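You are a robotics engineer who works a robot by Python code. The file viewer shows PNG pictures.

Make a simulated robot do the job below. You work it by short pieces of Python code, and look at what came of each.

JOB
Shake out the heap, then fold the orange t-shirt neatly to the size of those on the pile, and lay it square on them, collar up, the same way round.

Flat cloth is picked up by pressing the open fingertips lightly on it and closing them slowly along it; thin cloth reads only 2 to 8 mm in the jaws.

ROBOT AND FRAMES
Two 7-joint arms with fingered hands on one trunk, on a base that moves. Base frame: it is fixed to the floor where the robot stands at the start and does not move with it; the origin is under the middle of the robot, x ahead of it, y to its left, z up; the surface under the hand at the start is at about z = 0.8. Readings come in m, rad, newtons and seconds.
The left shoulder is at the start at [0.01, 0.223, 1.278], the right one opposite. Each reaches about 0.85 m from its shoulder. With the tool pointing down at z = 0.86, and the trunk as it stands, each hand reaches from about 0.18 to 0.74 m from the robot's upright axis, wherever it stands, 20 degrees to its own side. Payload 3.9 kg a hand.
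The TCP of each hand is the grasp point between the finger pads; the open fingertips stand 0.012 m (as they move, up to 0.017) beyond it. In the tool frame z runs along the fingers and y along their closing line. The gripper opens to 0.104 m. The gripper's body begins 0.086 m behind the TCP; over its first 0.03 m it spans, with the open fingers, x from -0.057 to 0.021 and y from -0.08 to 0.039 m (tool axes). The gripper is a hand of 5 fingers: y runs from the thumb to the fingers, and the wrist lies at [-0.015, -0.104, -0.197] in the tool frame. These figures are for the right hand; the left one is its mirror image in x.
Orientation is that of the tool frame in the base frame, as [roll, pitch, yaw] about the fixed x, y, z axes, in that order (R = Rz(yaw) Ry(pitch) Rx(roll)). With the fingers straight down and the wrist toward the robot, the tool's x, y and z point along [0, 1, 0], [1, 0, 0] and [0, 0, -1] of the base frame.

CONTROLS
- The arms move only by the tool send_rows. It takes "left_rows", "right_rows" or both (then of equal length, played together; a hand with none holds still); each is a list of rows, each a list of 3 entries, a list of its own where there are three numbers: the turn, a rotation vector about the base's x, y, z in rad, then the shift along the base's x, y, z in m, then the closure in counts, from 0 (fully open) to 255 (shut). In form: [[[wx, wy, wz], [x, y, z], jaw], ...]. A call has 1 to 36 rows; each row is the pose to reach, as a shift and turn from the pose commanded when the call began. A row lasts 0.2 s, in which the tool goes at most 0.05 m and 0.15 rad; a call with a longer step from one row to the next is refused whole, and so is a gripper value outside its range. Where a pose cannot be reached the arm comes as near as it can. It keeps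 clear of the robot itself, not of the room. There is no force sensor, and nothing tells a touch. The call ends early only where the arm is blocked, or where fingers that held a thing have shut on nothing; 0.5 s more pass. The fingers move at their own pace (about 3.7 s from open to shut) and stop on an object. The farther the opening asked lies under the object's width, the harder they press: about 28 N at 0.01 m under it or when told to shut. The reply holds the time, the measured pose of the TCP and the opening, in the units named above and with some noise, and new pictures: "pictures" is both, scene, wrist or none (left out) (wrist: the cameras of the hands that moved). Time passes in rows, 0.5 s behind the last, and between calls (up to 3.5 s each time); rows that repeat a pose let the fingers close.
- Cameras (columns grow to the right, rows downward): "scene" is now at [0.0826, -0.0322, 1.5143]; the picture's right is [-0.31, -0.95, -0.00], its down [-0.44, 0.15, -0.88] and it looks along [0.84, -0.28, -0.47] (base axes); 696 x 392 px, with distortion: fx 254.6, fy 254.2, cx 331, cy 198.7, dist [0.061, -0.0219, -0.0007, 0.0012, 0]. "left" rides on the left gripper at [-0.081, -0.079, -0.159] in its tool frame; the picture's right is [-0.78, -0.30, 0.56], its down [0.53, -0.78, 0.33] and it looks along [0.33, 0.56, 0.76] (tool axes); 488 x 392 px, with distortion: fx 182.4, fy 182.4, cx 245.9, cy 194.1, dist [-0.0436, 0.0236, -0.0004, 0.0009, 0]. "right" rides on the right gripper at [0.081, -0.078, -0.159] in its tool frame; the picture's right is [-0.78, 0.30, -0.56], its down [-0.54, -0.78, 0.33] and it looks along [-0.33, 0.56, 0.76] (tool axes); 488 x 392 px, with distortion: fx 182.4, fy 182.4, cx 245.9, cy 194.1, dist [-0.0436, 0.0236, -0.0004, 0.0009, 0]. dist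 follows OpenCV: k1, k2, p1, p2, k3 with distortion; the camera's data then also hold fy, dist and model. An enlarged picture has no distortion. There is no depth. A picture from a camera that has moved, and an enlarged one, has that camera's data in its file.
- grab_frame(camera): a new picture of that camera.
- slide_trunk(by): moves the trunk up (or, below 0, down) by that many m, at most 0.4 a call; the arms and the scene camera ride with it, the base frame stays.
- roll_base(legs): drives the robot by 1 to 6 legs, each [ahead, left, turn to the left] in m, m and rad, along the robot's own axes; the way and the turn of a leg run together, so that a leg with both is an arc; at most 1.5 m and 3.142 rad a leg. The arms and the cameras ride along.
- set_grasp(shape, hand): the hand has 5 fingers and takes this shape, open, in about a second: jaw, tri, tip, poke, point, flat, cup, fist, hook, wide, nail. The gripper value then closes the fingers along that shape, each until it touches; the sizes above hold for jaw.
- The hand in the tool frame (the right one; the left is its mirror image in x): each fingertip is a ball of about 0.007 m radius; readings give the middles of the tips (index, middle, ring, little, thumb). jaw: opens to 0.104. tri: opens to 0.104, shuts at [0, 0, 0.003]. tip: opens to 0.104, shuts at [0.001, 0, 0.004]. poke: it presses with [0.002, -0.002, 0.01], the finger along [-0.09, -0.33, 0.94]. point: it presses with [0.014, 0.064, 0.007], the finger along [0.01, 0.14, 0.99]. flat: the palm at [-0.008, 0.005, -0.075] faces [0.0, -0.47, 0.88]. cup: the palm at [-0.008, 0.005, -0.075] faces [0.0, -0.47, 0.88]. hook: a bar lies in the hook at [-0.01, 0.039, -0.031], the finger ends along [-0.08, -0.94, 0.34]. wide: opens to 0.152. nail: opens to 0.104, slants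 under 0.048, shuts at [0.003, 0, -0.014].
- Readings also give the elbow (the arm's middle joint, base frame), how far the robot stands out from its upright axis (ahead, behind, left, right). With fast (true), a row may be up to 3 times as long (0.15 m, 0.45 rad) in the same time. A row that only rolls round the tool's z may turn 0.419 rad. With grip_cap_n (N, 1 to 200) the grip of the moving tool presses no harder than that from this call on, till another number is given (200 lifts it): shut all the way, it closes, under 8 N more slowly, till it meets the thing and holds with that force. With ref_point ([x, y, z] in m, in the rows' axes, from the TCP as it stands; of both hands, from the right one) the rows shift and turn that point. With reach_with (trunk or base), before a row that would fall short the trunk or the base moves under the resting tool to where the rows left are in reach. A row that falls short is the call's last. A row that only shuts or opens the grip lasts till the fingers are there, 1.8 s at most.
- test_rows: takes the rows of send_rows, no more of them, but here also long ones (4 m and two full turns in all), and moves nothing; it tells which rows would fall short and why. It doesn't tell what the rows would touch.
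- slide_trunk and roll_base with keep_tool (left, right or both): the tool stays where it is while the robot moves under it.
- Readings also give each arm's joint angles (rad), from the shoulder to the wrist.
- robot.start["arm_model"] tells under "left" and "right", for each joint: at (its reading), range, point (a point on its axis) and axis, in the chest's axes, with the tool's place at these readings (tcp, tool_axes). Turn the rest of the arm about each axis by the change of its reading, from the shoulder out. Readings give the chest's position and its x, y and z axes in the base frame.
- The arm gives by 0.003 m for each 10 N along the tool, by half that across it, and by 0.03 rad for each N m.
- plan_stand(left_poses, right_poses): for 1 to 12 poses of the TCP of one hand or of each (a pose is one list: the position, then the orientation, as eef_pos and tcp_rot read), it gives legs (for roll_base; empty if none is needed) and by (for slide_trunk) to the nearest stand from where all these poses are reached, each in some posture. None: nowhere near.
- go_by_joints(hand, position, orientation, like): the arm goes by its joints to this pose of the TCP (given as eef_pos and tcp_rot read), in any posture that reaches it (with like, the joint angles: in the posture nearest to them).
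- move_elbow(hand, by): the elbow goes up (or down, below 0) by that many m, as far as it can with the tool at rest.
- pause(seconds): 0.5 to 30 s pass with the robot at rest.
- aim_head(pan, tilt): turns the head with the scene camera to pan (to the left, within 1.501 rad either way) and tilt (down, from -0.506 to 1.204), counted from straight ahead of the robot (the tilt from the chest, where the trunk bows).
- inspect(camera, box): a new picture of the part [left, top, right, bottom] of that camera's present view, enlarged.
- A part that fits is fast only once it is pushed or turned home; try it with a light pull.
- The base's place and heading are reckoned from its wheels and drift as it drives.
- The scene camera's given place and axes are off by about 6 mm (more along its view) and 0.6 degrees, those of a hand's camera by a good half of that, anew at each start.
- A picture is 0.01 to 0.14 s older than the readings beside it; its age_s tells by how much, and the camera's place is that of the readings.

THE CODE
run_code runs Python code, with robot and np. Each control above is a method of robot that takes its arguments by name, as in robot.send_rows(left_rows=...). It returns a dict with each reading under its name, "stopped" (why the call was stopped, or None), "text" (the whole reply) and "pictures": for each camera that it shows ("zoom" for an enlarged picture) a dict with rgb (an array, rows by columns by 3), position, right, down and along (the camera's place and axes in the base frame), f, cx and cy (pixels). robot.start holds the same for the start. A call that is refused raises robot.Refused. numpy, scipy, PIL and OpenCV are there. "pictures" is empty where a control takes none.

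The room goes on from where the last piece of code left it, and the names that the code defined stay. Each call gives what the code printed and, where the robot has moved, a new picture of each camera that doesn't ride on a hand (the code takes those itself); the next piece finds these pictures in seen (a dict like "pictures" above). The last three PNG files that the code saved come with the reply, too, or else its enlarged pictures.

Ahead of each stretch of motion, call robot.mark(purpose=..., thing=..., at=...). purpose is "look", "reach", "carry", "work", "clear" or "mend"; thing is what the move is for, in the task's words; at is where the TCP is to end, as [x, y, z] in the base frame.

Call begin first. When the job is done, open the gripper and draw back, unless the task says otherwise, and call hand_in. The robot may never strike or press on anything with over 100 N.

Request:
begin()

```text
The code runs in /workdir/runs/start0.
time: 0.0
left_eef_pos: [0.5074, -0.0027, 1.1456]
left_tcp_rot: [-3.14, -0.002, 1.573]
left_opening: 0.1037
left_shape: jaw
left_fingertips: [[-0.0061, 0.0574, 0.0031], [0.01, 0.059, 0.0044], [0.0279, 0.0604, 0.0004], [0.0424, 0.0563, -0.0202], [-0.0004, -0.059, 0.0019]]
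left_joint angles: [1.468, 0.272, -1.234, 1.684, 0.862, -1.716, 1.234]
left_elbow: [0.33, 0.293, 1.251]
right_eef_pos: [0.3074, -0.3991, 0.9796]
right_tcp_rot: [-3.14, -0.002, 1.571]
right_opening: 0.1037
right_shape: jaw
right_fingertips: [[0.0063, 0.0582, 0.0027], [-0.0113, 0.0584, 0.0038], [-0.0279, 0.0587, -0.0002], [-0.0434, 0.0568, -0.0194], [0.0, -0.0592, 0.0028]]
right_joint angles: [-0.264, 0.529, 0.586, 2.325, 0.77, -1.581, -0.003]
right_elbow: [-0.046, -0.398, 1.005]
trunk travel left (down, up): [-0.391, 0.0]
robot x, y, heading: [0.0007, -0.0029, -0.001]
stands out: [0.58, 0.3, 0.36, 0.48]
chest position: [-0.0292, -0.0018, 1.2769]
chest axes: [[1.0, 0.0, -0.0007], [0.0, 1.0, 0.0014], [0.0007, -0.0014, 1.0]]
head pan, tilt: [-0.318, 0.485]
at 0 s; pictures: scene
```

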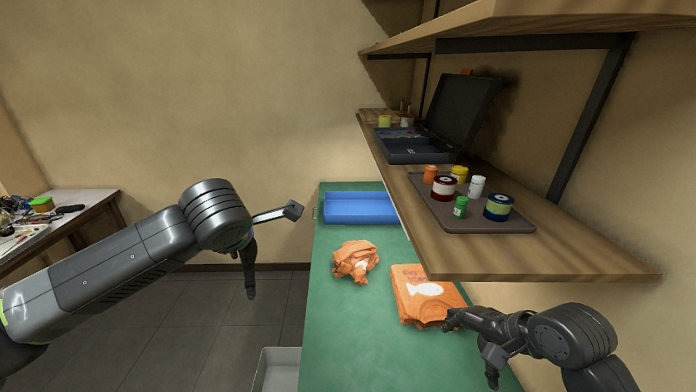

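```python
print(robot.start.keys())
print(robot.start['text'])
print(robot.start['arm_model'])
p=robot.start['pictures']['scene']
print({k:v for k,v in p.items() if k!='rgb'})
r=robot.inspect(camera='scene',box=[290,170,520,392])
print({k:v for k,v in r['pictures']['zoom'].items() if k!='rgb'}, r['pictures']['zoom']['rgb'].shape)
from PIL import Image
Image.fromarray(r['pictures']['zoom']['rgb']).save('z0.png')
for c in ['left','right']:
    r=robot.grab_frame(camera=c)
    print(r['text'])
    Image.fromarray(r['pictures'][c]['rgb']).save(c+'.png')
```

```text
dict_keys(['stopped', 'text', 'time', 'left_eef_pos', 'left_tcp_rot', 'left_opening', 'left_shape', 'left_fingertips', 'left_joint angles', 'left_elbow', 'right_eef_pos', 'right_tcp_rot', 'right_opening', 'right_shape', 'right_fingertips', 'right_joint angles', 'right_elbow', 'trunk travel left (down, up)', 'robot x, y, heading', 'stands out', 'chest position', 'chest axes', 'head pan, tilt', 'pictures', 'arm_model'])
time: 0.0
left_eef_pos: [0.5074, -0.0027, 1.1456]
left_tcp_rot: [-3.14, -0.002, 1.573]
left_opening: 0.1037
left_shape: jaw
left_fingertips: [[-0.0061, 0.0574, 0.0031], [0.01, 0.059, 0.0044], [0.0279, 0.0604, 0.0004], [0.0424, 0.0563, -0.0202], [-0.0004, -0.059, 0.0019]]
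left_joint angles: [1.468, 0.272, -1.234, 1.684, 0.862, -1.716, 1.234]
left_elbow: [0.33, 0.293, 1.251]
right_eef_pos: [0.3074, -0.3991, 0.9796]
right_tcp_rot: [-3.14, -0.002, 1.571]
right_opening: 0.1037
right_shape: jaw
right_fingertips: [[0.0063, 0.0582, 0.0027], [-0.0113, 0.0584, 0.0038], [-0.0279, 0.0587, -0.0002], [-0.0434, 0.0568, -0.0194], [0.0, -0.0592, 0.0028]]
right_joint angles: [-0.264, 0.529, 0.586, 2.325, 0.77, -1.581, -0.003]
right_elbow: [-0.046, -0.398, 1.005]
trunk travel left (down, up): [-0.391, 0.0]
robot x, y, heading: [0.0007, -0.0029, -0.001]
stands out: [0.58, 0.3, 0.36, 0.48]
chest position: [-0.0292, -0.0018, 1.2769]
chest axes: [[1.0, 0.0, -0.0007], [0.0, 1.0, 0.0014], [0.0007, -0.0014, 1.0]]
head pan, tilt: [-0.318, 0.485]
{'left': {'at': [1.46712, 0.2721, -1.2343, 1.68512, 0.86219, -1.71531, 1.23482], 'range': [[-1.15192, 2.96706], [-0.40143, 2.56563], [-2.56563, 2.56563], [0.03491, 2.51327], [-2.86234, 2.86234], [-2.00713, 2.00713], [-3.00197, 3.00197]], 'point': [[0.0392, 0.1553, 0.0004], [0.0392, 0.2248, 0.0003], [0.1334, 0.2512, -0.0095], [0.3588, 0.2946, -0.0262], [0.3955, 0.2075, 0.0028], [0.4315, 0.0156, 0.0671], [0.4646, 0.0156, 0.0232]], 'axis': [[0.0, -1.0, 0.0014], [0.103, 0.0014, 0.9947], [-0.9581, -0.2685, 0.0996], [-0.0089, -0.3194, -0.9476], [-0.1752, 0.9335, -0.313], [-0.7534, -0.3318, -0.5678], [-0.602, 0.0005, 0.7985]], 'slides': [False, False, False, False, False, False, False], 'tcp': [0.536, 0.0004, -0.1301], 'tool_axes': [[-0.0015, 1.0, -0.0017], [1.0, 0.0015, 0.0002], [0.0002, -0.0017, -1.0]]}, 'right': {'at': [-0.26267, 0.52866, 0.58678, 2.32443, 0.76899, -1.58109, -0.00384], 'range': [[-1.15192, 2.96706], [-0.40143, 2.56563], [-2.56563, 2.56563], [0.03491, 2.51327], [-2.86234, 2.86234], [-2.00713, 2.00713], [-3.00197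, 3.00197]], 'point': [[0.0392, -0.1518, 0.0008], [0.0392, -0.2213, 0.0009], [0.0173, -0.271, -0.081], [-0.0165, -0.3965, -0.271], [0.0689, -0.4106, -0.2233], [0.2318, -0.4112, -0.0979], [0.2649, -0.4112, -0.1418]], 'axis': [[0.0, -1.0, 0.0014], [-0.9658, 0.0004, 0.2592], [-0.2238, -0.5055, -0.8333], [-0.426, -0.7183, 0.5501], [0.7924, -0.0027, 0.61], [-0.0025, -1.0, -0.0012], [0.6019, -0.0005, -0.7986]], 'slides': [False, False, False, False, False, False, False], 'tcp': [0.3363, -0.3964, -0.2952], 'tool_axes': [[-0.0006, 1.0, -0.0011], [1.0, 0.0006, 0.0], [0.0, -0.0011, -1.0]]}}
{'position': array([ 0.0826, -0.0322,  1.5143]), 'right': array([-0.3123, -0.95  , -0.0011]), 'down': array([-0.4431,  0.1467, -0.8844]), 'along': array([ 0.8403, -0.2757, -0.4667]), 'f': 254.6, 'cx': 331.0, 'cy': 198.7, 'fy': 254.2, 'dist': array([ 0.061 , -0.0219, -0.0007,  0.0012,  0.    ]), 'model': 'radial', 'age_s': 0.04}
{'position': array([ 0.0826, -0.0322,  1.5143]), 'right': array([-0.3123, -0.95  , -0.0011]), 'down': array([-0.4431,  0.1467, -0.8844]), 'along': array([ 0.8403, -0.2757, -0.4667]), 'f': 456.2, 'cx': 220.0, 'cy': 51.3, 'age_s': 0.04} (390, 696, 3)
taken
taken
at 0 s; pictures: z0.png, left.png, right.png
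```

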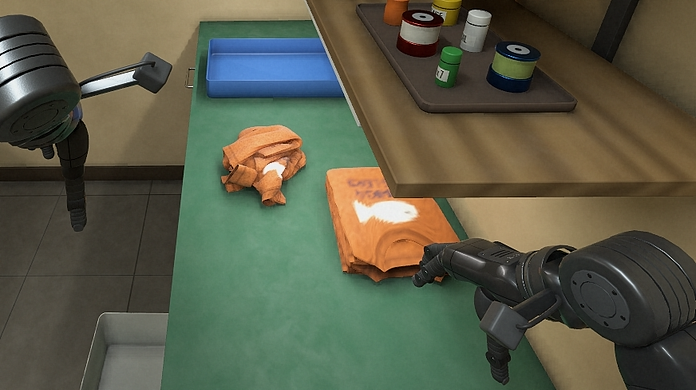

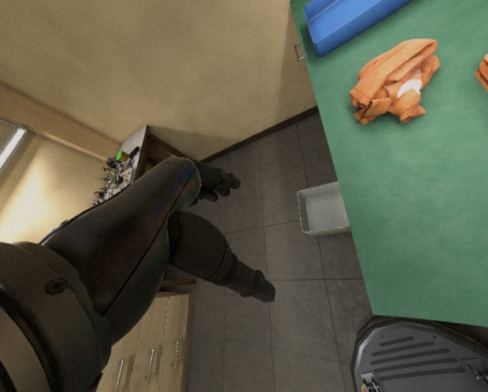

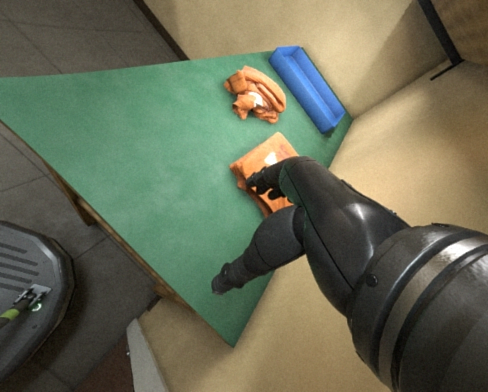

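```python
import cv2
from scipy.spatial.transform import Rotation as Rot
np.set_printoptions(precision=4,suppress=True)
def Kd(p):
    fy=p.get('fy',p['f'])
    K=np.array([[p['f'],0,p['cx']],[0,fy,p['cy']],[0,0,1.]])
    d=np.array(p.get('dist',np.zeros(5)),float)
    return K,d
def Rc(p): 
    return np.array([p['right'],p['down'],p['along']])
def ray(p,uv):
    K,d=Kd(p)
    uv=np.array(uv,float).reshape(-1,1,2)
    n=cv2.undistortPointsIter(uv,K,d,None,None,(cv2.TERM_CRITERIA_COUNT|cv2.TERM_CRITERIA_EPS,50,1e-9)).reshape(-1,2)
    v=np.c_[n,np.ones(len(n))]@Rc(p)
    return v/np.linalg.norm(v,axis=1,keepdims=True)
def hit(p,uv,z=0.8):
    v=ray(p,uv); o=np.array(p['position'])
    t=(z-o[2])/v[:,2]
    return o+v*t[:,None]
def proj(p,P):
    K,d=Kd(p)
    P=np.array(P,float).reshape(-1,3)
    c=(P-np.array(p['position']))@Rc(p).T
    uv,_=cv2.projectPoints(c,np.zeros(3),np.zeros(3),K,d)
    uv=uv.reshape(-1,2); uv[c[:,2]<0.01]=-1e4
    return uv
def tri(obs):
    A=np.zeros((3,3));b=np.zeros(3)
    for p,uv in obs:
        v=ray(p,uv)[0];M=np.eye(3)-np.outer(v,v);A+=M;b+=M@np.array(p['position'])
    X=np.linalg.solve(A,b)
    return X,[np.linalg.norm(np.cross(ray(p,uv)[0],X-p['position'])) for p,uv in obs]
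def ortho(p,x0,x1,y0,y1,z=0.8,res=0.002,grid=0.1):
    xs=np.arange(x1,x0,-res); ys=np.arange(y1,y0,-res)
    X,Y=np.meshgrid(xs,ys,indexing='ij')
    P=np.stack([X,Y,np.full_like(X,z)],-1).reshape(-1,3)
    uv=proj(p,P).reshape(len(xs),len(ys),2).astype(np.float32)
    c=(P-np.array(p['position']))@Rc(p).T
    bad=(np.hypot(c[:,0],c[:,1])>1.9*c[:,2]).reshape(len(xs),len(ys))
    uv[bad]=-100
    im=cv2.remap(np.ascontiguousarray(p['rgb']),uv[...,0],uv[...,1],cv2.INTER_CUBIC)
    if grid:
        for x in np.arange(np.ceil(x0/grid)*grid,x1,grid):
            r=int(round((x1-x)/res)); ov=im.copy(); cv2.line(ov,(0,r),(im.shape[1],r),(255,255,255),1); im=cv2.addWeighted(ov,.3,im,.7,0); cv2.putText(im,'%.2f'%x,(2,r-2),0,0.4,(255,255,0),1)
        for y in np.arange(np.ceil(y0/grid)*grid,y1,grid):
            c=int(round((y1-y)/res)); ov=im.copy(); cv2.line(ov,(c,0),(c,im.shape[0]),(255,255,255),1); im=cv2.addWeighted(ov,.3,im,.7,0); cv2.putText(im,'%.2f'%y,(c+2,12),0,0.4,(255,255,0),1)
    return im
def save(im,n): Image.fromarray(im).save(n)
S0=robot.grab_frame(camera='scene')['pictures']['scene']
L0=robot.grab_frame(camera='left')['pictures']['left']
R0=robot.grab_frame(camera='right')['pictures']['right']
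for n,p in (('s',S0),('l',L0),('r',R0)):
    save(ortho(p,-0.1,1.9,-1.1,0.4,res=0.0025),'o'+n+'.png')
```

```text
at 0 s; pictures: os.png, ol.png, or.png
```

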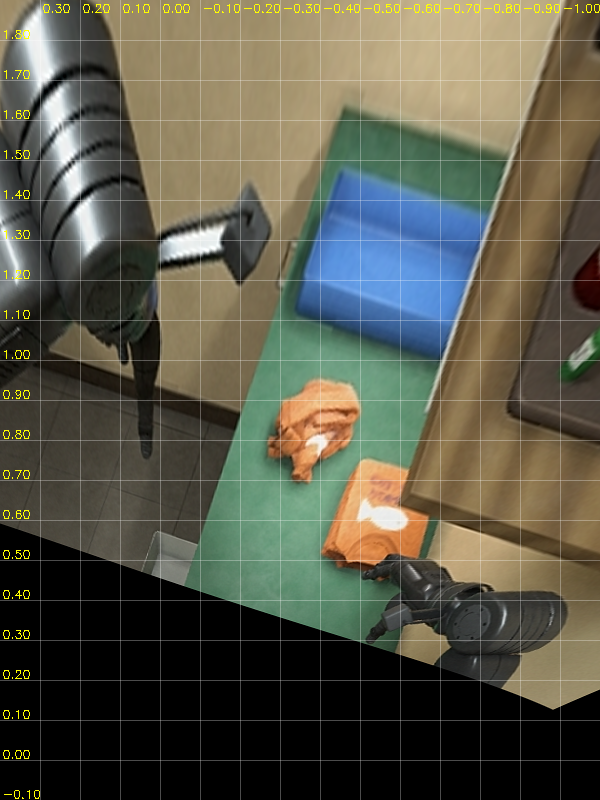

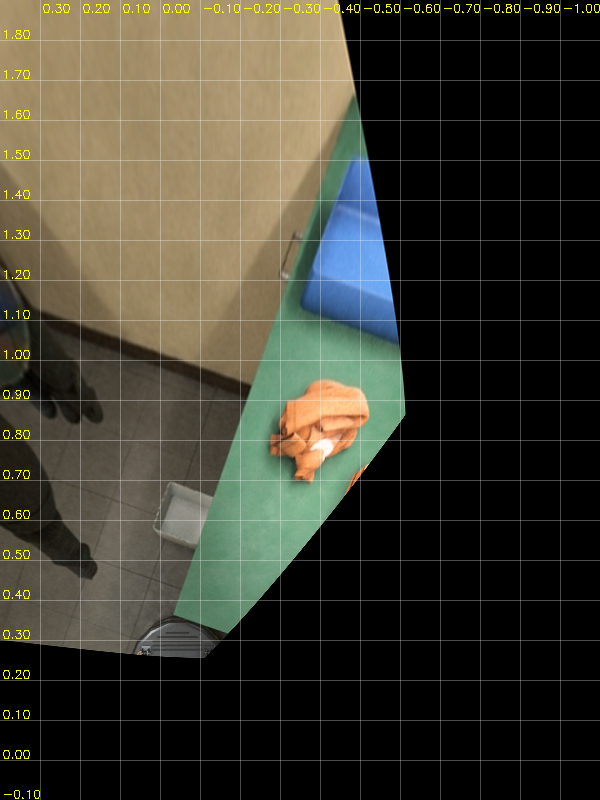

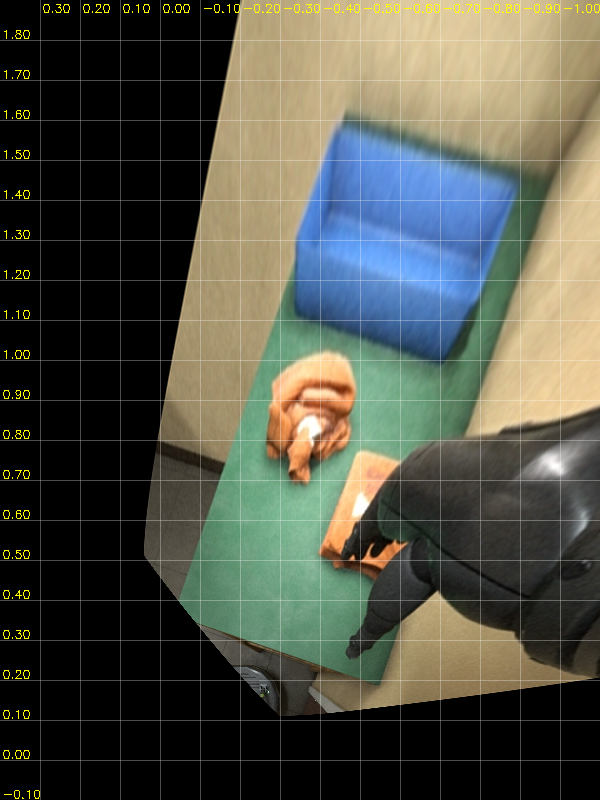

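```python
Zh=robot.inspect(camera='scene',box=[315,230,400,295])['pictures']['zoom']; save(Zh['rgb'],'zh.png')
Zp=robot.inspect(camera='scene',box=[375,250,490,345])['pictures']['zoom']; save(Zp['rgb'],'zp.png')
Zl=robot.inspect(camera='left',box=[330,20,488,140])['pictures']['zoom']; save(Zl['rgb'],'zl.png')
print(Zh['rgb'].shape,Zp['rgb'].shape)
```

```text
(390, 696, 3) (390, 696, 3)
at 0 s; pictures: zh.png, zp.png, zl.png
```

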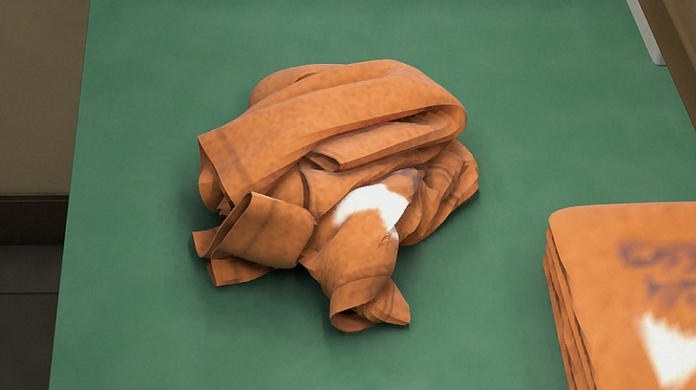

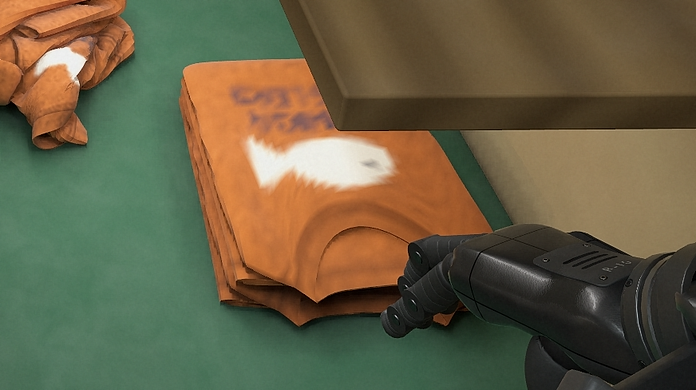

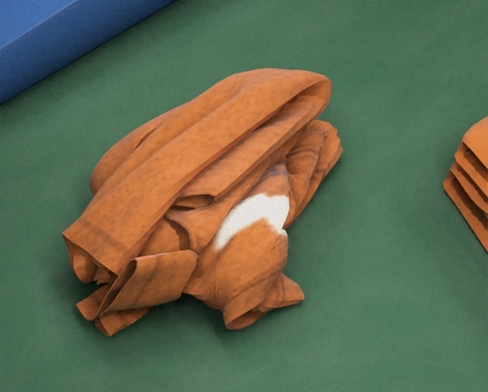

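```python
robot.mark(purpose='look',thing='table and the floor around it',at=[0.5074,-0.0027,1.1456])
r=robot.aim_head(pan=0.15,tilt=0.9)
S1=r['pictures']['scene']; print(r['text'])
save(cv2.resize(L0['rgb'],None,fx=2,fy=2,interpolation=cv2.INTER_CUBIC),'l.png')
save(cv2.resize(R0['rgb'],None,fx=2,fy=2,interpolation=cv2.INTER_CUBIC),'r.png')
```

```text
time: 1.3
left_eef_pos: [0.5074, -0.0027, 1.1457]
left_tcp_rot: [-3.14, -0.002, 1.573]
left_opening: 0.1037
left_shape: jaw
left_fingertips: [[-0.0061, 0.0574, 0.0031], [0.01, 0.059, 0.0044], [0.0279, 0.0604, 0.0004], [0.0424, 0.0563, -0.0202], [-0.0004, -0.059, 0.0019]]
left_joint angles: [1.468, 0.272, -1.234, 1.684, 0.862, -1.716, 1.234]
left_elbow: [0.33, 0.293, 1.251]
right_eef_pos: [0.3073, -0.3988, 0.9794]
right_tcp_rot: [-3.14, -0.004, 1.571]
right_opening: 0.1037
right_shape: jaw
right_fingertips: [[0.0063, 0.0582, 0.0027], [-0.0113, 0.0584, 0.0038], [-0.0279, 0.0587, -0.0002], [-0.0434, 0.0568, -0.0194], [0.0, -0.0592, 0.0028]]
right_joint angles: [-0.264, 0.529, 0.586, 2.325, 0.77, -1.581, -0.003]
right_elbow: [-0.046, -0.398, 1.005]
trunk travel left (down, up): [-0.391, 0.0]
robot x, y, heading: [0.0007, -0.0029, -0.001]
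stands out: [0.58, 0.3, 0.36, 0.48]
chest position: [-0.0292, -0.0018, 1.2769]
chest axes: [[1.0, 0.0, -0.0007], [0.0, 1.0, 0.0014], [0.0007, -0.0014, 1.0]]
head pan, tilt: [0.15, 0.902]
at 1 s; pictures: scene, l.png, r.png
```

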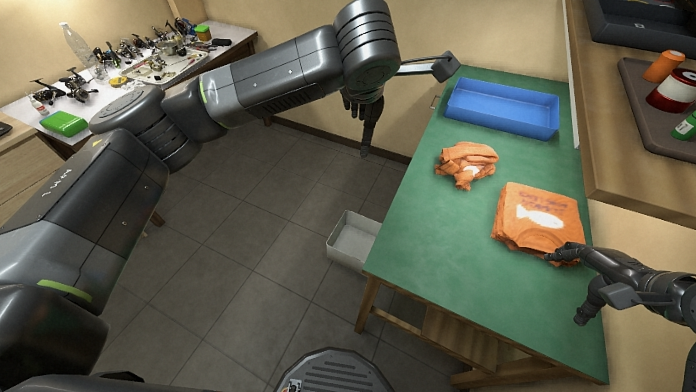

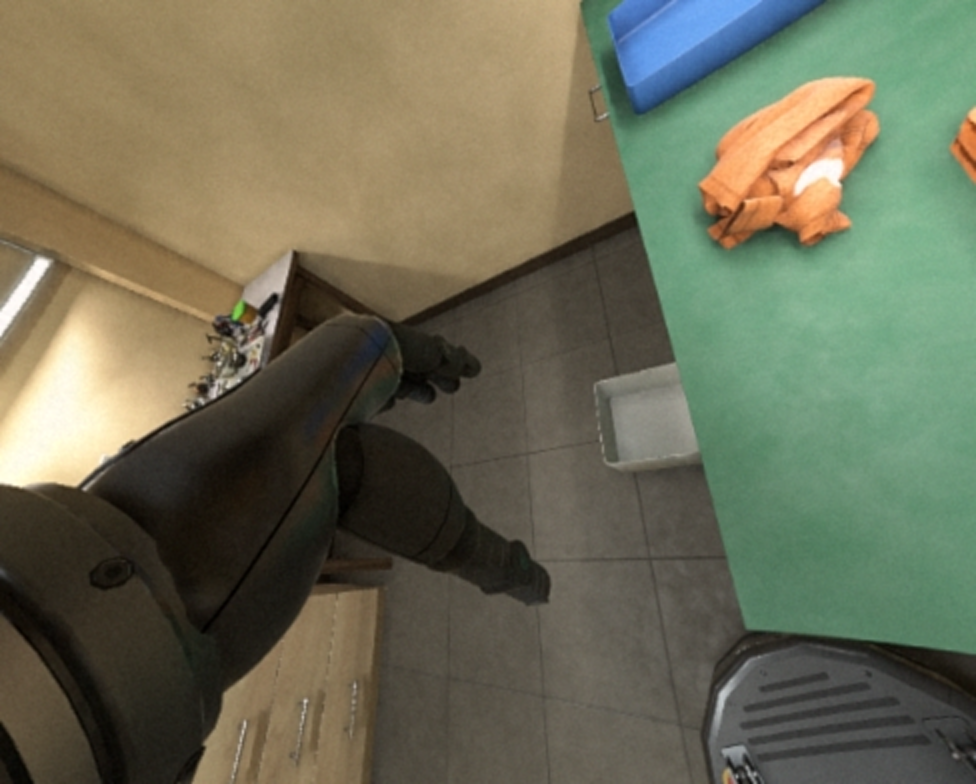

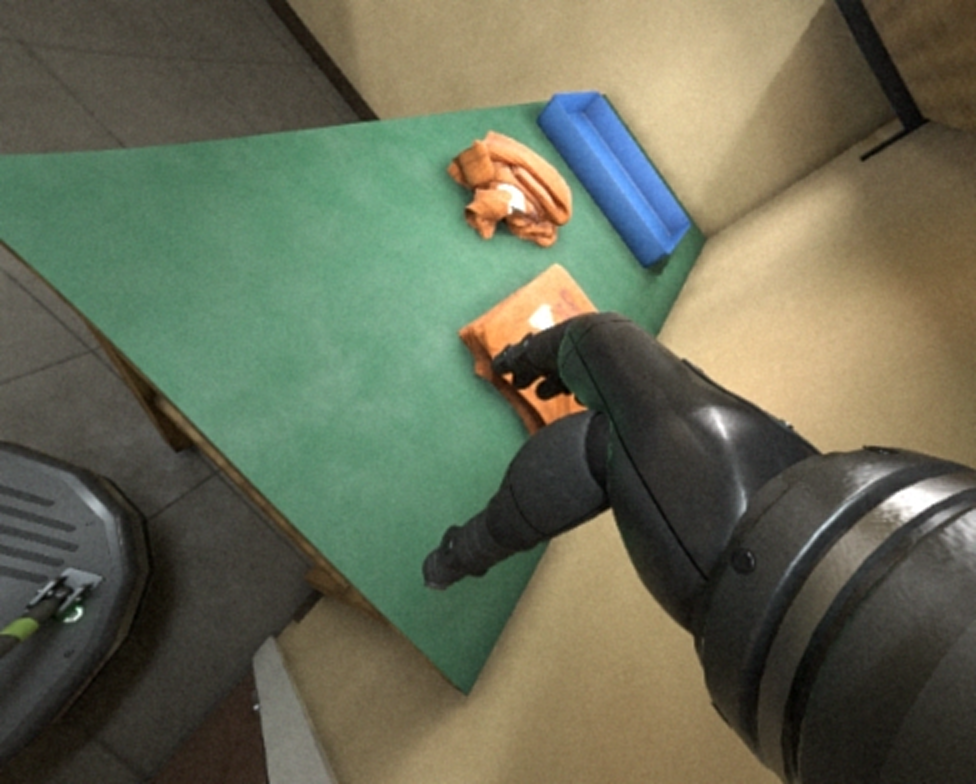

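```python
print(tri([(S1,(363,267)),(L0,(372.3,314.3))]))
print(tri([(S1,(608,383)),(R0,(233.7,347.2))]))
print('far left',tri([(S0,(319.5,181.5)),(L0,(290,0))]))
print('tray corner',tri([(S1,(445,116)),(L0,(319,56.5)),(S0,(323,224))]))
print('tray corner R',tri([(S1,(547,141)),(R0,(323,134))]))
print('pile corner',tri([(S1,(491,236)),(R0,(229,168))]))
for z in (0.8,):
    print(hit(S1,[(363,267),(608,383),(460,66)],z))
print('floor',hit(S1,[(358,333),(280,123),(410,163),(160,225),(267,122)],0))
print('bin top',tri([(S1,(347,210)),(L0,(297,192))]),tri([(S1,(326,243)),(L0,(303,234))]))
Z=robot.inspect(camera='scene',box=[290,170,520,392])['pictures']['zoom']; save(Z['rgb'],'z.png')
Z2=robot.inspect(camera='scene',box=[470,170,620,285])['pictures']['zoom']; save(Z2['rgb'],'z2.png')
Z3=robot.inspect(camera='scene',box=[420,130,520,200])['pictures']['zoom']; save(Z3['rgb'],'z3.png')
```

```text
(array([ 0.3659, -0.0328,  0.8111]), [np.float64(0.0004115702484752782), np.float64(0.0004115702484753019)])
(array([ 0.1907, -0.5307,  0.8278]), [np.float64(0.0015023859663016574), np.float64(0.0015023859663018592)])
far left (array([ 1.3405, -0.3788,  0.9342]), [np.float64(0.0017823591793538474), np.float64(0.0017823591793541312)])
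tray corner (array([ 0.9929, -0.2948,  0.8939]), [np.float64(0.002741986281283452), np.float64(0.008102795380851393), np.float64(0.0053732932563764395)])
tray corner R (array([ 1.0394, -0.7336,  0.7807]), [np.float64(0.002303179089179416), np.float64(0.0023031790891794813)])
pile corner (array([ 0.529 , -0.4043,  0.7878]), [np.float64(0.006003979244352054), np.float64(0.006003979244351999)])
[[ 0.3708 -0.0339  0.8   ]
 [ 0.1955 -0.5557  0.8   ]
 [ 1.6227 -0.472   0.8   ]]
floor [[ 0.3675 -0.0836  0.    ]
 [ 2.064   0.8066  0.    ]
 [ 1.6888 -0.402   0.    ]
 [ 0.8287  1.2875 -0.    ]
 [ 2.0597  0.9334  0.    ]]
bin top (array([1.0444, 0.0559, 0.131 ]), [np.float64(0.003349695158848239), np.float64(0.003349695158848055)]) (array([0.745 , 0.1421, 0.2059]), [np.float64(0.0004697462218478071), np.float64(0.00046974622184786484)])
at 1 s; pictures: z.png, z2.png, z3.png
```

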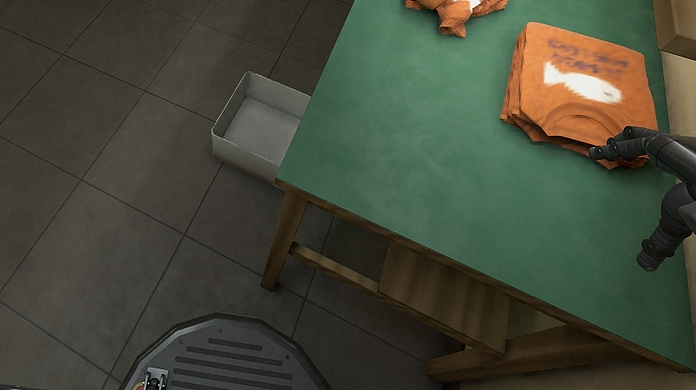

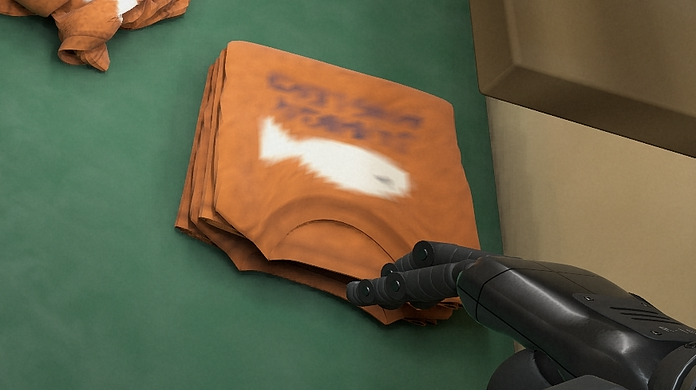

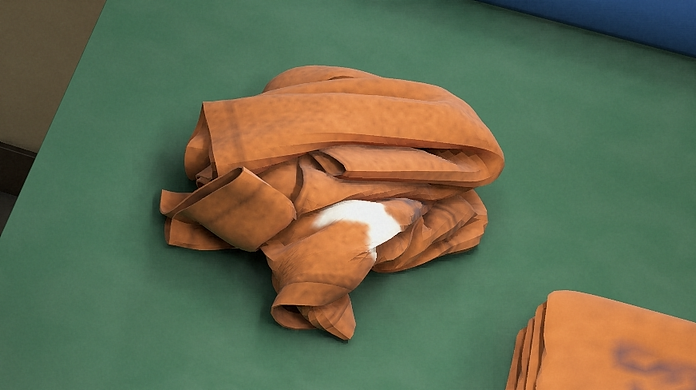

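```python
# fit the table's edges by colour
def green(im):
    im=im.astype(float); return (im[...,1]>im[...,0]*1.25)&(im[...,1]>im[...,2]*1.05)&(im[...,1]>35)
def edge_left(p,rows,c0,c1):
    g=green(p['rgb']); out=[]
    for r_ in rows:
        cs=np.where(g[r_,c0:c1])[0]
        if len(cs): out.append((c0+cs[0]-0.5,r_))
    return np.array(out)
e0=edge_left(S0,range(230,390,4),285,340); e1=edge_left(S1,range(125,262,4),350,440)
for p,e in((S0,e0),(S1,e1)):
    P=hit(p,e,0.8); c=np.polyfit(P[:,0],P[:,1],1); print(c,np.arctan(c[0]))
TH=-0.335; TA=np.array([0.370,-0.034,0])
def RT(): return Rot.from_euler('z',TH).as_matrix()
def toT(P): return (np.array(P,float)-TA)@RT()
def frT(P): return np.array(P,float)@RT().T+TA
def camT(p):
    q=dict(p); q['position']=toT(p['position'])
    for k in('right','down','along'): q[k]=np.array(p[k])@RT()
    return q
print('robot',toT([0,0,0]))
print('corners',toT(hit(S1,[(363,267),(608,383),(460,66),(589,202)],0.8)))
def hitv(p,uv,v):
    q=camT(p); d=ray(q,uv); o=q['position']; return o+d*((v-o[1])/d[:,1])[:,None]
for v in(-0.56,-0.58,-0.6):
    print(v,hitv(S0,[(663,277),(562,204),(630,33)],v))
for z in (1.2,1.24,1.28):
    print(z,toT(hit(S0,[(427,275),(356,114),(663,275)],z)))
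for z in (0.15,0.2): print('bin',toT(hit(S1,[(347,210),(326,243)],z)))
print('bin floor',toT(hit(Z,[(212,152),(275,183)],0.0)),toT(hit(Z,[(212,129),(248,71)],0.18)))
print('leg',toT(hit(Z,[(268,290)],0.0)))
print('base',hit(Z,[(215,314),(270,323),(165,327),(330,388),(120,388)],0.25))
save(ortho(camT(Z2),0.15,0.6,-0.62,-0.2,z=0.845,res=0.0006,grid=0.05),'op.png')
save(ortho(camT(S1),-0.6,1.5,-0.7,1.9,z=0.0,res=0.003,grid=0.2),'of.png')
save(ortho(camT(S1),-0.1,1.4,-0.7,0.1,z=0.8,res=0.002,grid=0.1),'ot.png')
```

```text
[-0.3324  0.0867] -0.32087070455262195
[-0.3285  0.0899] -0.31735706786516155
robot [-0.3606 -0.0895  0.    ]
corners [[ 0.0007  0.0004  0.8   ]
 [ 0.0067 -0.5501  0.8   ]
 [ 1.327  -0.0018  0.8   ]
 [ 0.5468 -0.5487  0.8   ]]
-0.56 [[ 0.0187 -0.56    1.2378]
 [ 0.2119 -0.56    1.25  ]
 [ 0.2345 -0.56    1.5495]]
-0.58 [[ 0.0312 -0.58    1.226 ]
 [ 0.2326 -0.58    1.2387]
 [ 0.2561 -0.58    1.551 ]]
-0.6 [[ 0.0436 -0.6     1.2141]
 [ 0.2533 -0.6     1.2274]
 [ 0.2778 -0.6     1.5525]]
1.2 [[ 0.0522 -0.2471  1.2   ]
 [ 1.6023 -0.2352  1.2   ]
 [ 0.0631 -0.6287  1.2   ]]
1.24 [[ 0.011  -0.2275  1.24  ]
 [ 1.3638 -0.2171  1.24  ]
 [ 0.0204 -0.5605  1.24  ]]
1.28 [[-0.0303 -0.2078  1.28  ]
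 [ 1.1252 -0.199   1.28  ]
 [-0.0222 -0.4923  1.28  ]]
bin [[0.5935 0.2981 0.15  ]
 [0.3224 0.3043 0.15  ]]
bin [[0.5599 0.2847 0.2   ]
 [0.299  0.2907 0.2   ]]
bin floor [[0.3204 0.3023 0.    ]
 [0.3194 0.0613 0.    ]] [[0.3151 0.2963 0.18  ]
 [0.5745 0.2931 0.18  ]]
leg [[ 0.0119 -0.0502  0.    ]]
base [[ 0.2452  0.0499  0.25  ]
 [ 0.2461 -0.0797  0.25  ]
 [ 0.2018  0.1606  0.25  ]
 [ 0.1436 -0.2181  0.25  ]
 [ 0.0759  0.2316  0.25  ]]
at 1 s; pictures: op.png, of.png, ot.png
```

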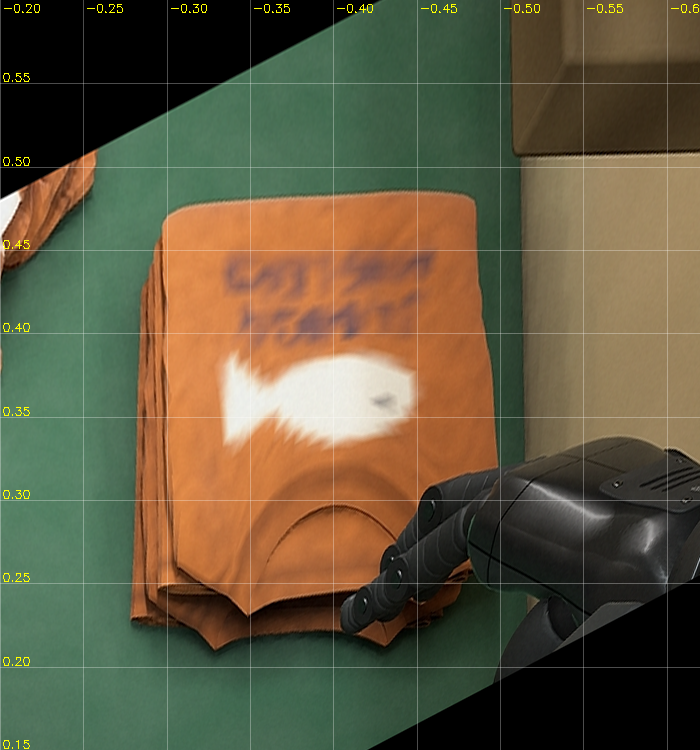

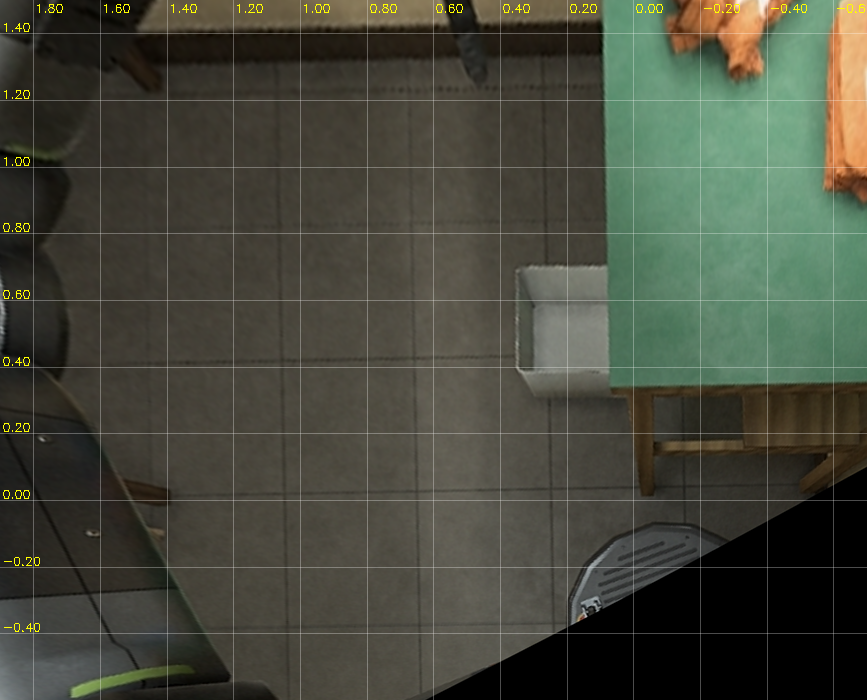

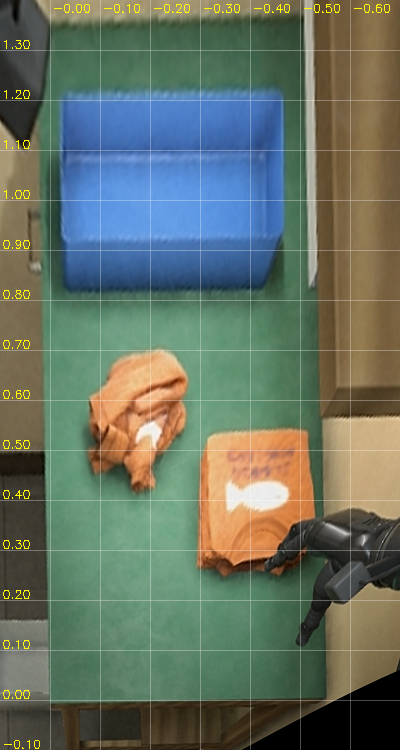

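```python
def Rdown(yaw):  # fingers down, thumb->fingers direction at heading yaw (base frame)
    return Rot.from_euler('xyz',[np.pi,0,np.pi/2+yaw])
def pose(P,R): return list(map(float,P))+list(map(float,R.as_euler('xyz')))
for u in (0.3,0.4,0.5,0.6,0.7):
    P=frT([u,-0.15,0.81])
    r=robot.plan_stand(right_poses=[pose(P,Rdown(TH))])
    print(u,P,r['text'])
st=robot.start
for x in (0.7,0.78,0.85,0.95,1.05):
    d=np.array([x,-0.22,0.81])-np.array(st['right_eef_pos'])
    r=robot.test_rows(right_rows=[[[0,0,0],list(d),0]])
    print(x,r['text'])
```

```text
0.3 [ 0.604  -0.2743  0.81  ] legs: [[0.075, 0.0, 0.0]]
by: 0.0
0.4 [ 0.6984 -0.3072  0.81  ] legs: []
by: -0.3
0.5 [ 0.7929 -0.34    0.81  ] legs: [[0.075, 0.0, 0.0], [0.0, 0.0, 0.262]]
by: -0.3
0.6 [ 0.8873 -0.3729  0.81  ] legs: [[0.45, 0.225, 0.0]]
by: -0.1
0.7 [ 0.9818 -0.4058  0.81  ] legs: [[0.45, 0.225, 0.0]]
by: -0.3
0.7 right hand would fall short: row 1 (row 1: the arm is stretched; short by 0.015 m and 0.0 rad; the last pose is in reach with the trunk moved by -0.15 m; with reach_with the robot looks for a place from which the rows are in reach)
right fingertips at the last pose, as now bent (base frame): [[0.757, -0.213, 0.808], [0.758, -0.23, 0.807], [0.758, -0.247, 0.811], [0.756, -0.262, 0.83], [0.64, -0.219, 0.809]]
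0.78 right hand would fall short: row 1 (row 1: the arm is stretched; short by 0.093 m and 0.0 rad; the last pose is in reach with the trunk moved by -0.3 m; with reach_with the robot looks for a place from which the rows are in reach)
right fingertips at the last pose, as now bent (base frame): [[0.837, -0.213, 0.808], [0.838, -0.23, 0.807], [0.838, -0.247, 0.811], [0.836, -0.262, 0.83], [0.72, -0.219, 0.809]]
0.85 right hand would fall short: row 1 (row 1: the arm is stretched; short by 0.162 m and 0.0 rad; the last pose is in reach with the trunk moved by -0.35 m; with reach_with the robot looks for a place from which the rows are in reach)
right fingertips at the last pose, as now bent (base frame): [[0.907, -0.213, 0.808], [0.908, -0.23, 0.807], [0.908, -0.247, 0.811], [0.906, -0.262, 0.83], [0.79, -0.219, 0.809]]
0.95 right hand would fall short: row 1 (row 1: the arm is stretched; short by 0.26 m and 0.0 rad; no clear posture reaches the last pose from here; it does with the base 0.2 m ahead and 0.0 to the left and the trunk moved by -0.3; with reach_with the robot looks for a place from which the rows are in reach)
right fingertips at the last pose, as now bent (base frame): [[1.007, -0.213, 0.808], [1.008, -0.23, 0.807], [1.008, -0.247, 0.811], [1.006, -0.262, 0.83], [0.89, -0.219, 0.809]]
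1.05 right hand would fall short: row 1 (row 1: the arm is stretched; short by 0.359 m and 0.0 rad; no clear posture reaches the last pose from here; it does with the base 0.3 m ahead and 0.0 to the left and the trunk moved by -0.3; with reach_with the robot looks for a place from which the rows are in reach)
right fingertips at the last pose, as now bent (base frame): [[1.107, -0.213, 0.808], [1.108, -0.23, 0.807], [1.108, -0.247, 0.811], [1.106, -0.262, 0.83], [0.99, -0.219, 0.809]]
at 1 s; pictures: scene
```

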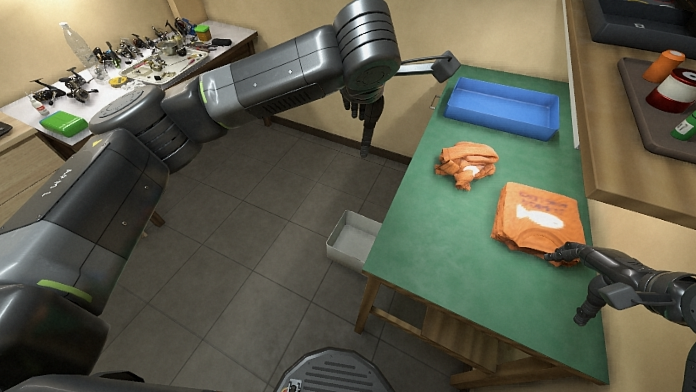

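```python
def leg(p0,p1):
    # constant-twist leg from pose p0 to p1 (x,y,heading)
    d=Rot.from_euler('z',-p0[2]).apply([p1[0]-p0[0],p1[1]-p0[1],0])[:2]; t=p1[2]-p0[2]
    if abs(t)<1e-6: return [float(d[0]),float(d[1]),0.0]
    V=np.array([[np.sin(t),-(1-np.cos(t))],[1-np.cos(t),np.sin(t)]])/t
    a=np.linalg.solve(V,d); return [float(a[0]),float(a[1]),float(t)]
def standT(u,v,h): P=frT([u,v,0]); return np.array([P[0],P[1],h+TH])
p0=np.array(r['robot x, y, heading']) if 'robot x, y, heading' in r else np.array([0.0007,-0.0029,-0.001])
w1=standT(-0.27,0.2,-0.265); w2=standT(-0.01,0.315,-0.873)
legs=[leg(p0,w1),leg(w1,w2)]; print(legs,w1,w2)
robot.mark(purpose='reach',thing='the heap (orange t-shirt)',at=list(map(float,frT([0.314,-0.08,1.146]))))
r=robot.roll_base(legs=legs); print(r['text']); ST=r
S2=r['pictures']['scene']
```

```text
[[0.1005119176924726, 0.29316295831218675, -0.5990000000000001], [0.1595193066716233, 0.240655637824514, -0.6079999999999999]] [ 0.1808  0.2436 -0.6   ] [ 0.4641  0.2668 -1.208 ]
time: 5.6
left_eef_pos: [0.6355, -0.2119, 1.1454]
left_tcp_rot: [-3.14, 0.0, 0.344]
left_opening: 0.1037
left_shape: jaw
left_fingertips: [[-0.0061, 0.0574, 0.0031], [0.01, 0.059, 0.0044], [0.0279, 0.0604, 0.0004], [0.0424, 0.0563, -0.0202], [-0.0004, -0.059, 0.0019]]
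left_joint angles: [1.468, 0.272, -1.234, 1.684, 0.862, -1.716, 1.234]
left_elbow: [0.853, 0.0551, 1.251]
right_eef_pos: [0.1948, -0.1563, 0.9799]
right_tcp_rot: [-3.14, -0.002, 0.342]
right_opening: 0.1037
right_shape: jaw
right_fingertips: [[0.0063, 0.0582, 0.0027], [-0.0113, 0.0584, 0.0038], [-0.0279, 0.0587, -0.0002], [-0.0434, 0.0568, -0.0194], [0.0, -0.0592, 0.0028]]
right_joint angles: [-0.262, 0.529, 0.586, 2.325, 0.77, -1.581, -0.003]
right_elbow: [0.076, 0.177, 1.005]
trunk travel left (down, up): [-0.391, 0.0]
robot x, y, heading: [0.4654, 0.2672, -1.231]
stands out: [0.58, 0.3, 0.36, 0.47]
chest position: [0.4563, 0.294, 1.2769]
chest axes: [[0.335, -0.9422, -0.0012], [0.9422, 0.335, 0.0005], [-0.0001, -0.0013, 1.0]]
head pan, tilt: [0.15, 0.902]
at 6 s; pictures: scene
```

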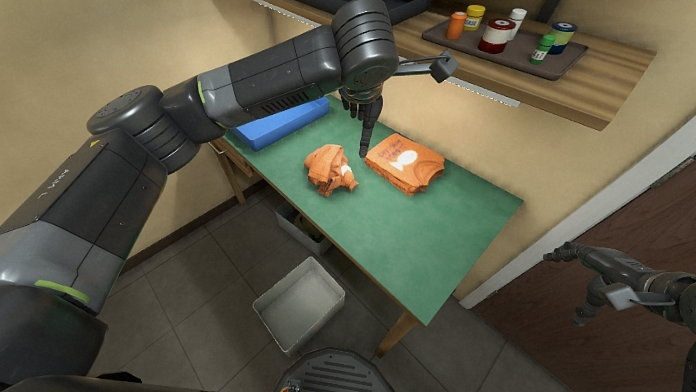

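```python
L2=robot.grab_frame(camera='left')['pictures']['left']
R2=robot.grab_frame(camera='right')['pictures']['right']
Zh2=robot.inspect(camera='scene',box=[295,138,370,202])['pictures']['zoom']; save(Zh2['rgb'],'zh.png')
Zp2=robot.inspect(camera='scene',box=[355,125,455,200])['pictures']['zoom']; save(Zp2['rgb'],'zp.png')
save(np.hstack([L2['rgb'],R2['rgb']]),'lr.png')
print('corners',toT(hit(S2,[(426,325),(523,200)],0.8)))
print('shelf corner',[ (toT(a),b) for a,b in [tri([(S2,(604,128)),(S1,(587,193)),(S0,(428,281))])]])
print('shelf corner',[ (toT(a),b) for a,b in [tri([(S2,(657,52)),(S0,(663,275))])]])
```

```text
corners [[-0.0013  0.0021  0.8   ]
 [ 0.0066 -0.5507  0.8   ]]
shelf corner [(array([ 0.0093, -0.2287,  1.2387]), [np.float64(0.0038008557460474305), np.float64(0.002685046013384478), np.float64(0.006197183127700565)])]
shelf corner [(array([ 0.0146, -0.5501,  1.2491]), [np.float64(0.0028993101027422626), np.float64(0.0028993101027420193)])]
at 6 s; pictures: zh.png, zp.png, lr.png
```

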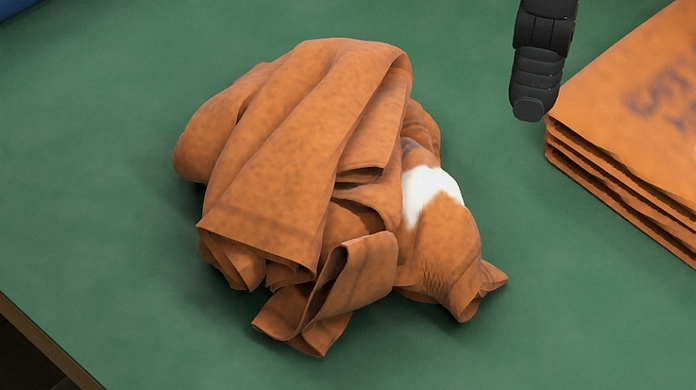

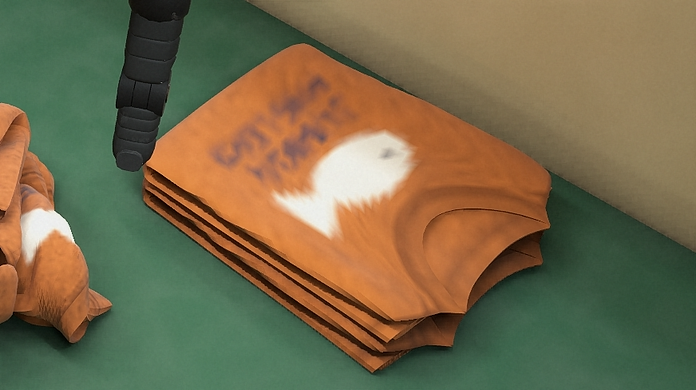

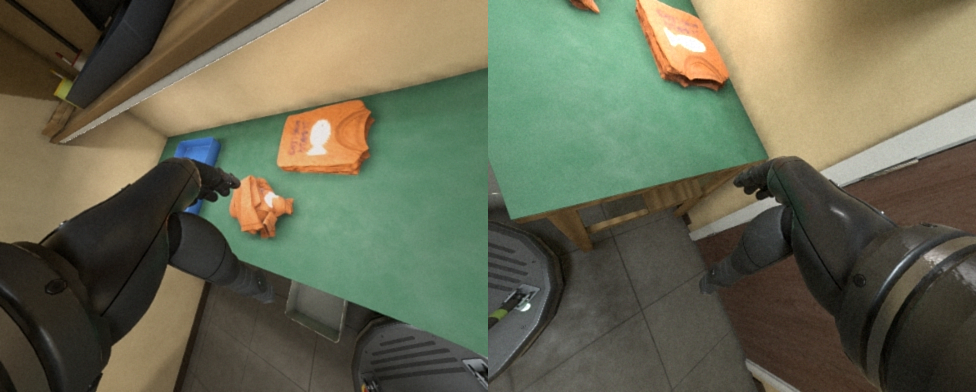

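```python
Za=robot.inspect(camera='scene',box=[305,160,365,200])['pictures']['zoom']; print(Za['f'])
save(cv2.resize(Za['rgb'][60:390,120:580],None,fx=2.2,fy=2.2,interpolation=cv2.INTER_CUBIC),'za.png')
Zb=robot.inspect(camera='left',box=[222,170,302,245])['pictures']['zoom']; print(Zb['f']); save(cv2.resize(Zb['rgb'],None,fx=1.8,fy=1.8,interpolation=cv2.INTER_CUBIC),'zb.png')
save(cv2.resize(Z3['rgb'][40:360,140:520],None,fx=2.5,fy=2.5,interpolation=cv2.INTER_CUBIC),'zc.png')
def T3(obs):
    X,e=tri(obs); return toT(X),np.round(e,4)
print('hem corner',T3([(Zh2,(196,225)),(Z3,(203,102))]))
print('hem corner2',T3([(Zh2,(316,277)),(Z3,(217,178))]))
print('sleeveA top',T3([(Zh2,(338,245)),(Z3,(245,167))]))
print('sleeveA tip1',T3([(Zh2,(251,323)),(Z3,(161,191))]))
print('sleeveA tip2',T3([(Zh2,(323,357)),(Z3,(168,245))]))
print('sleeveB tip',T3([(Zh2,(508,279)),(Z3,(351,339))]))
print('pile far-left top',T3([(Zp2,(146,165)),(Z2,(228,42))]))
print('pile far-right top',T3([(Zp2,(303,43)),(Z2,(452,103))]))
print('pile collar-left top',T3([(Zp2,(466,313)),(Z2,(268,261))]))
print('pile collar-left low',T3([(Zp2,(452,346)),(Z2,(240,271))]))
print('pile near-left low',T3([(Zp2,(373,373)),(Z2,(175,227))]))
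print('pile near-left top',T3([(Zp2,(393,322)),(Z2,(214,208))]))
```

```text
2477.3
947.0
hem corner (array([ 0.5385, -0.0779,  0.8484]), array([0.0004, 0.0004]))
hem corner2 (array([ 0.4644, -0.101 ,  0.8511]), array([0.0021, 0.0021]))
sleeveA top (array([ 0.4601, -0.1131,  0.8699]), array([0.0013, 0.0013]))
sleeveA tip1 (array([ 0.4912, -0.0751,  0.8068]), array([0.0001, 0.0001]))
sleeveA tip2 (array([ 0.4489, -0.0913,  0.8018]), array([0.0004, 0.0004]))
sleeveB tip (array([ 0.4192, -0.2093,  0.8029]), array([0.0012, 0.0012]))
pile far-left top (array([ 0.4754, -0.2996,  0.8367]), array([0.0014, 0.0014]))
pile far-right top (array([ 0.4845, -0.4861,  0.8406]), array([0.0019, 0.0019]))
pile collar-left top (array([ 0.2444, -0.3565,  0.8265]), array([0.0005, 0.0005]))
pile collar-left low (array([ 0.2407, -0.3459,  0.8054]), array([0.0008, 0.0008]))
pile near-left low (array([ 0.264 , -0.2936,  0.8002]), array([0.0011, 0.0011]))
pile near-left top (array([ 0.2694, -0.308 ,  0.8354]), array([0.0011, 0.0011]))
at 6 s; pictures: za.png, zb.png, zc.png
```

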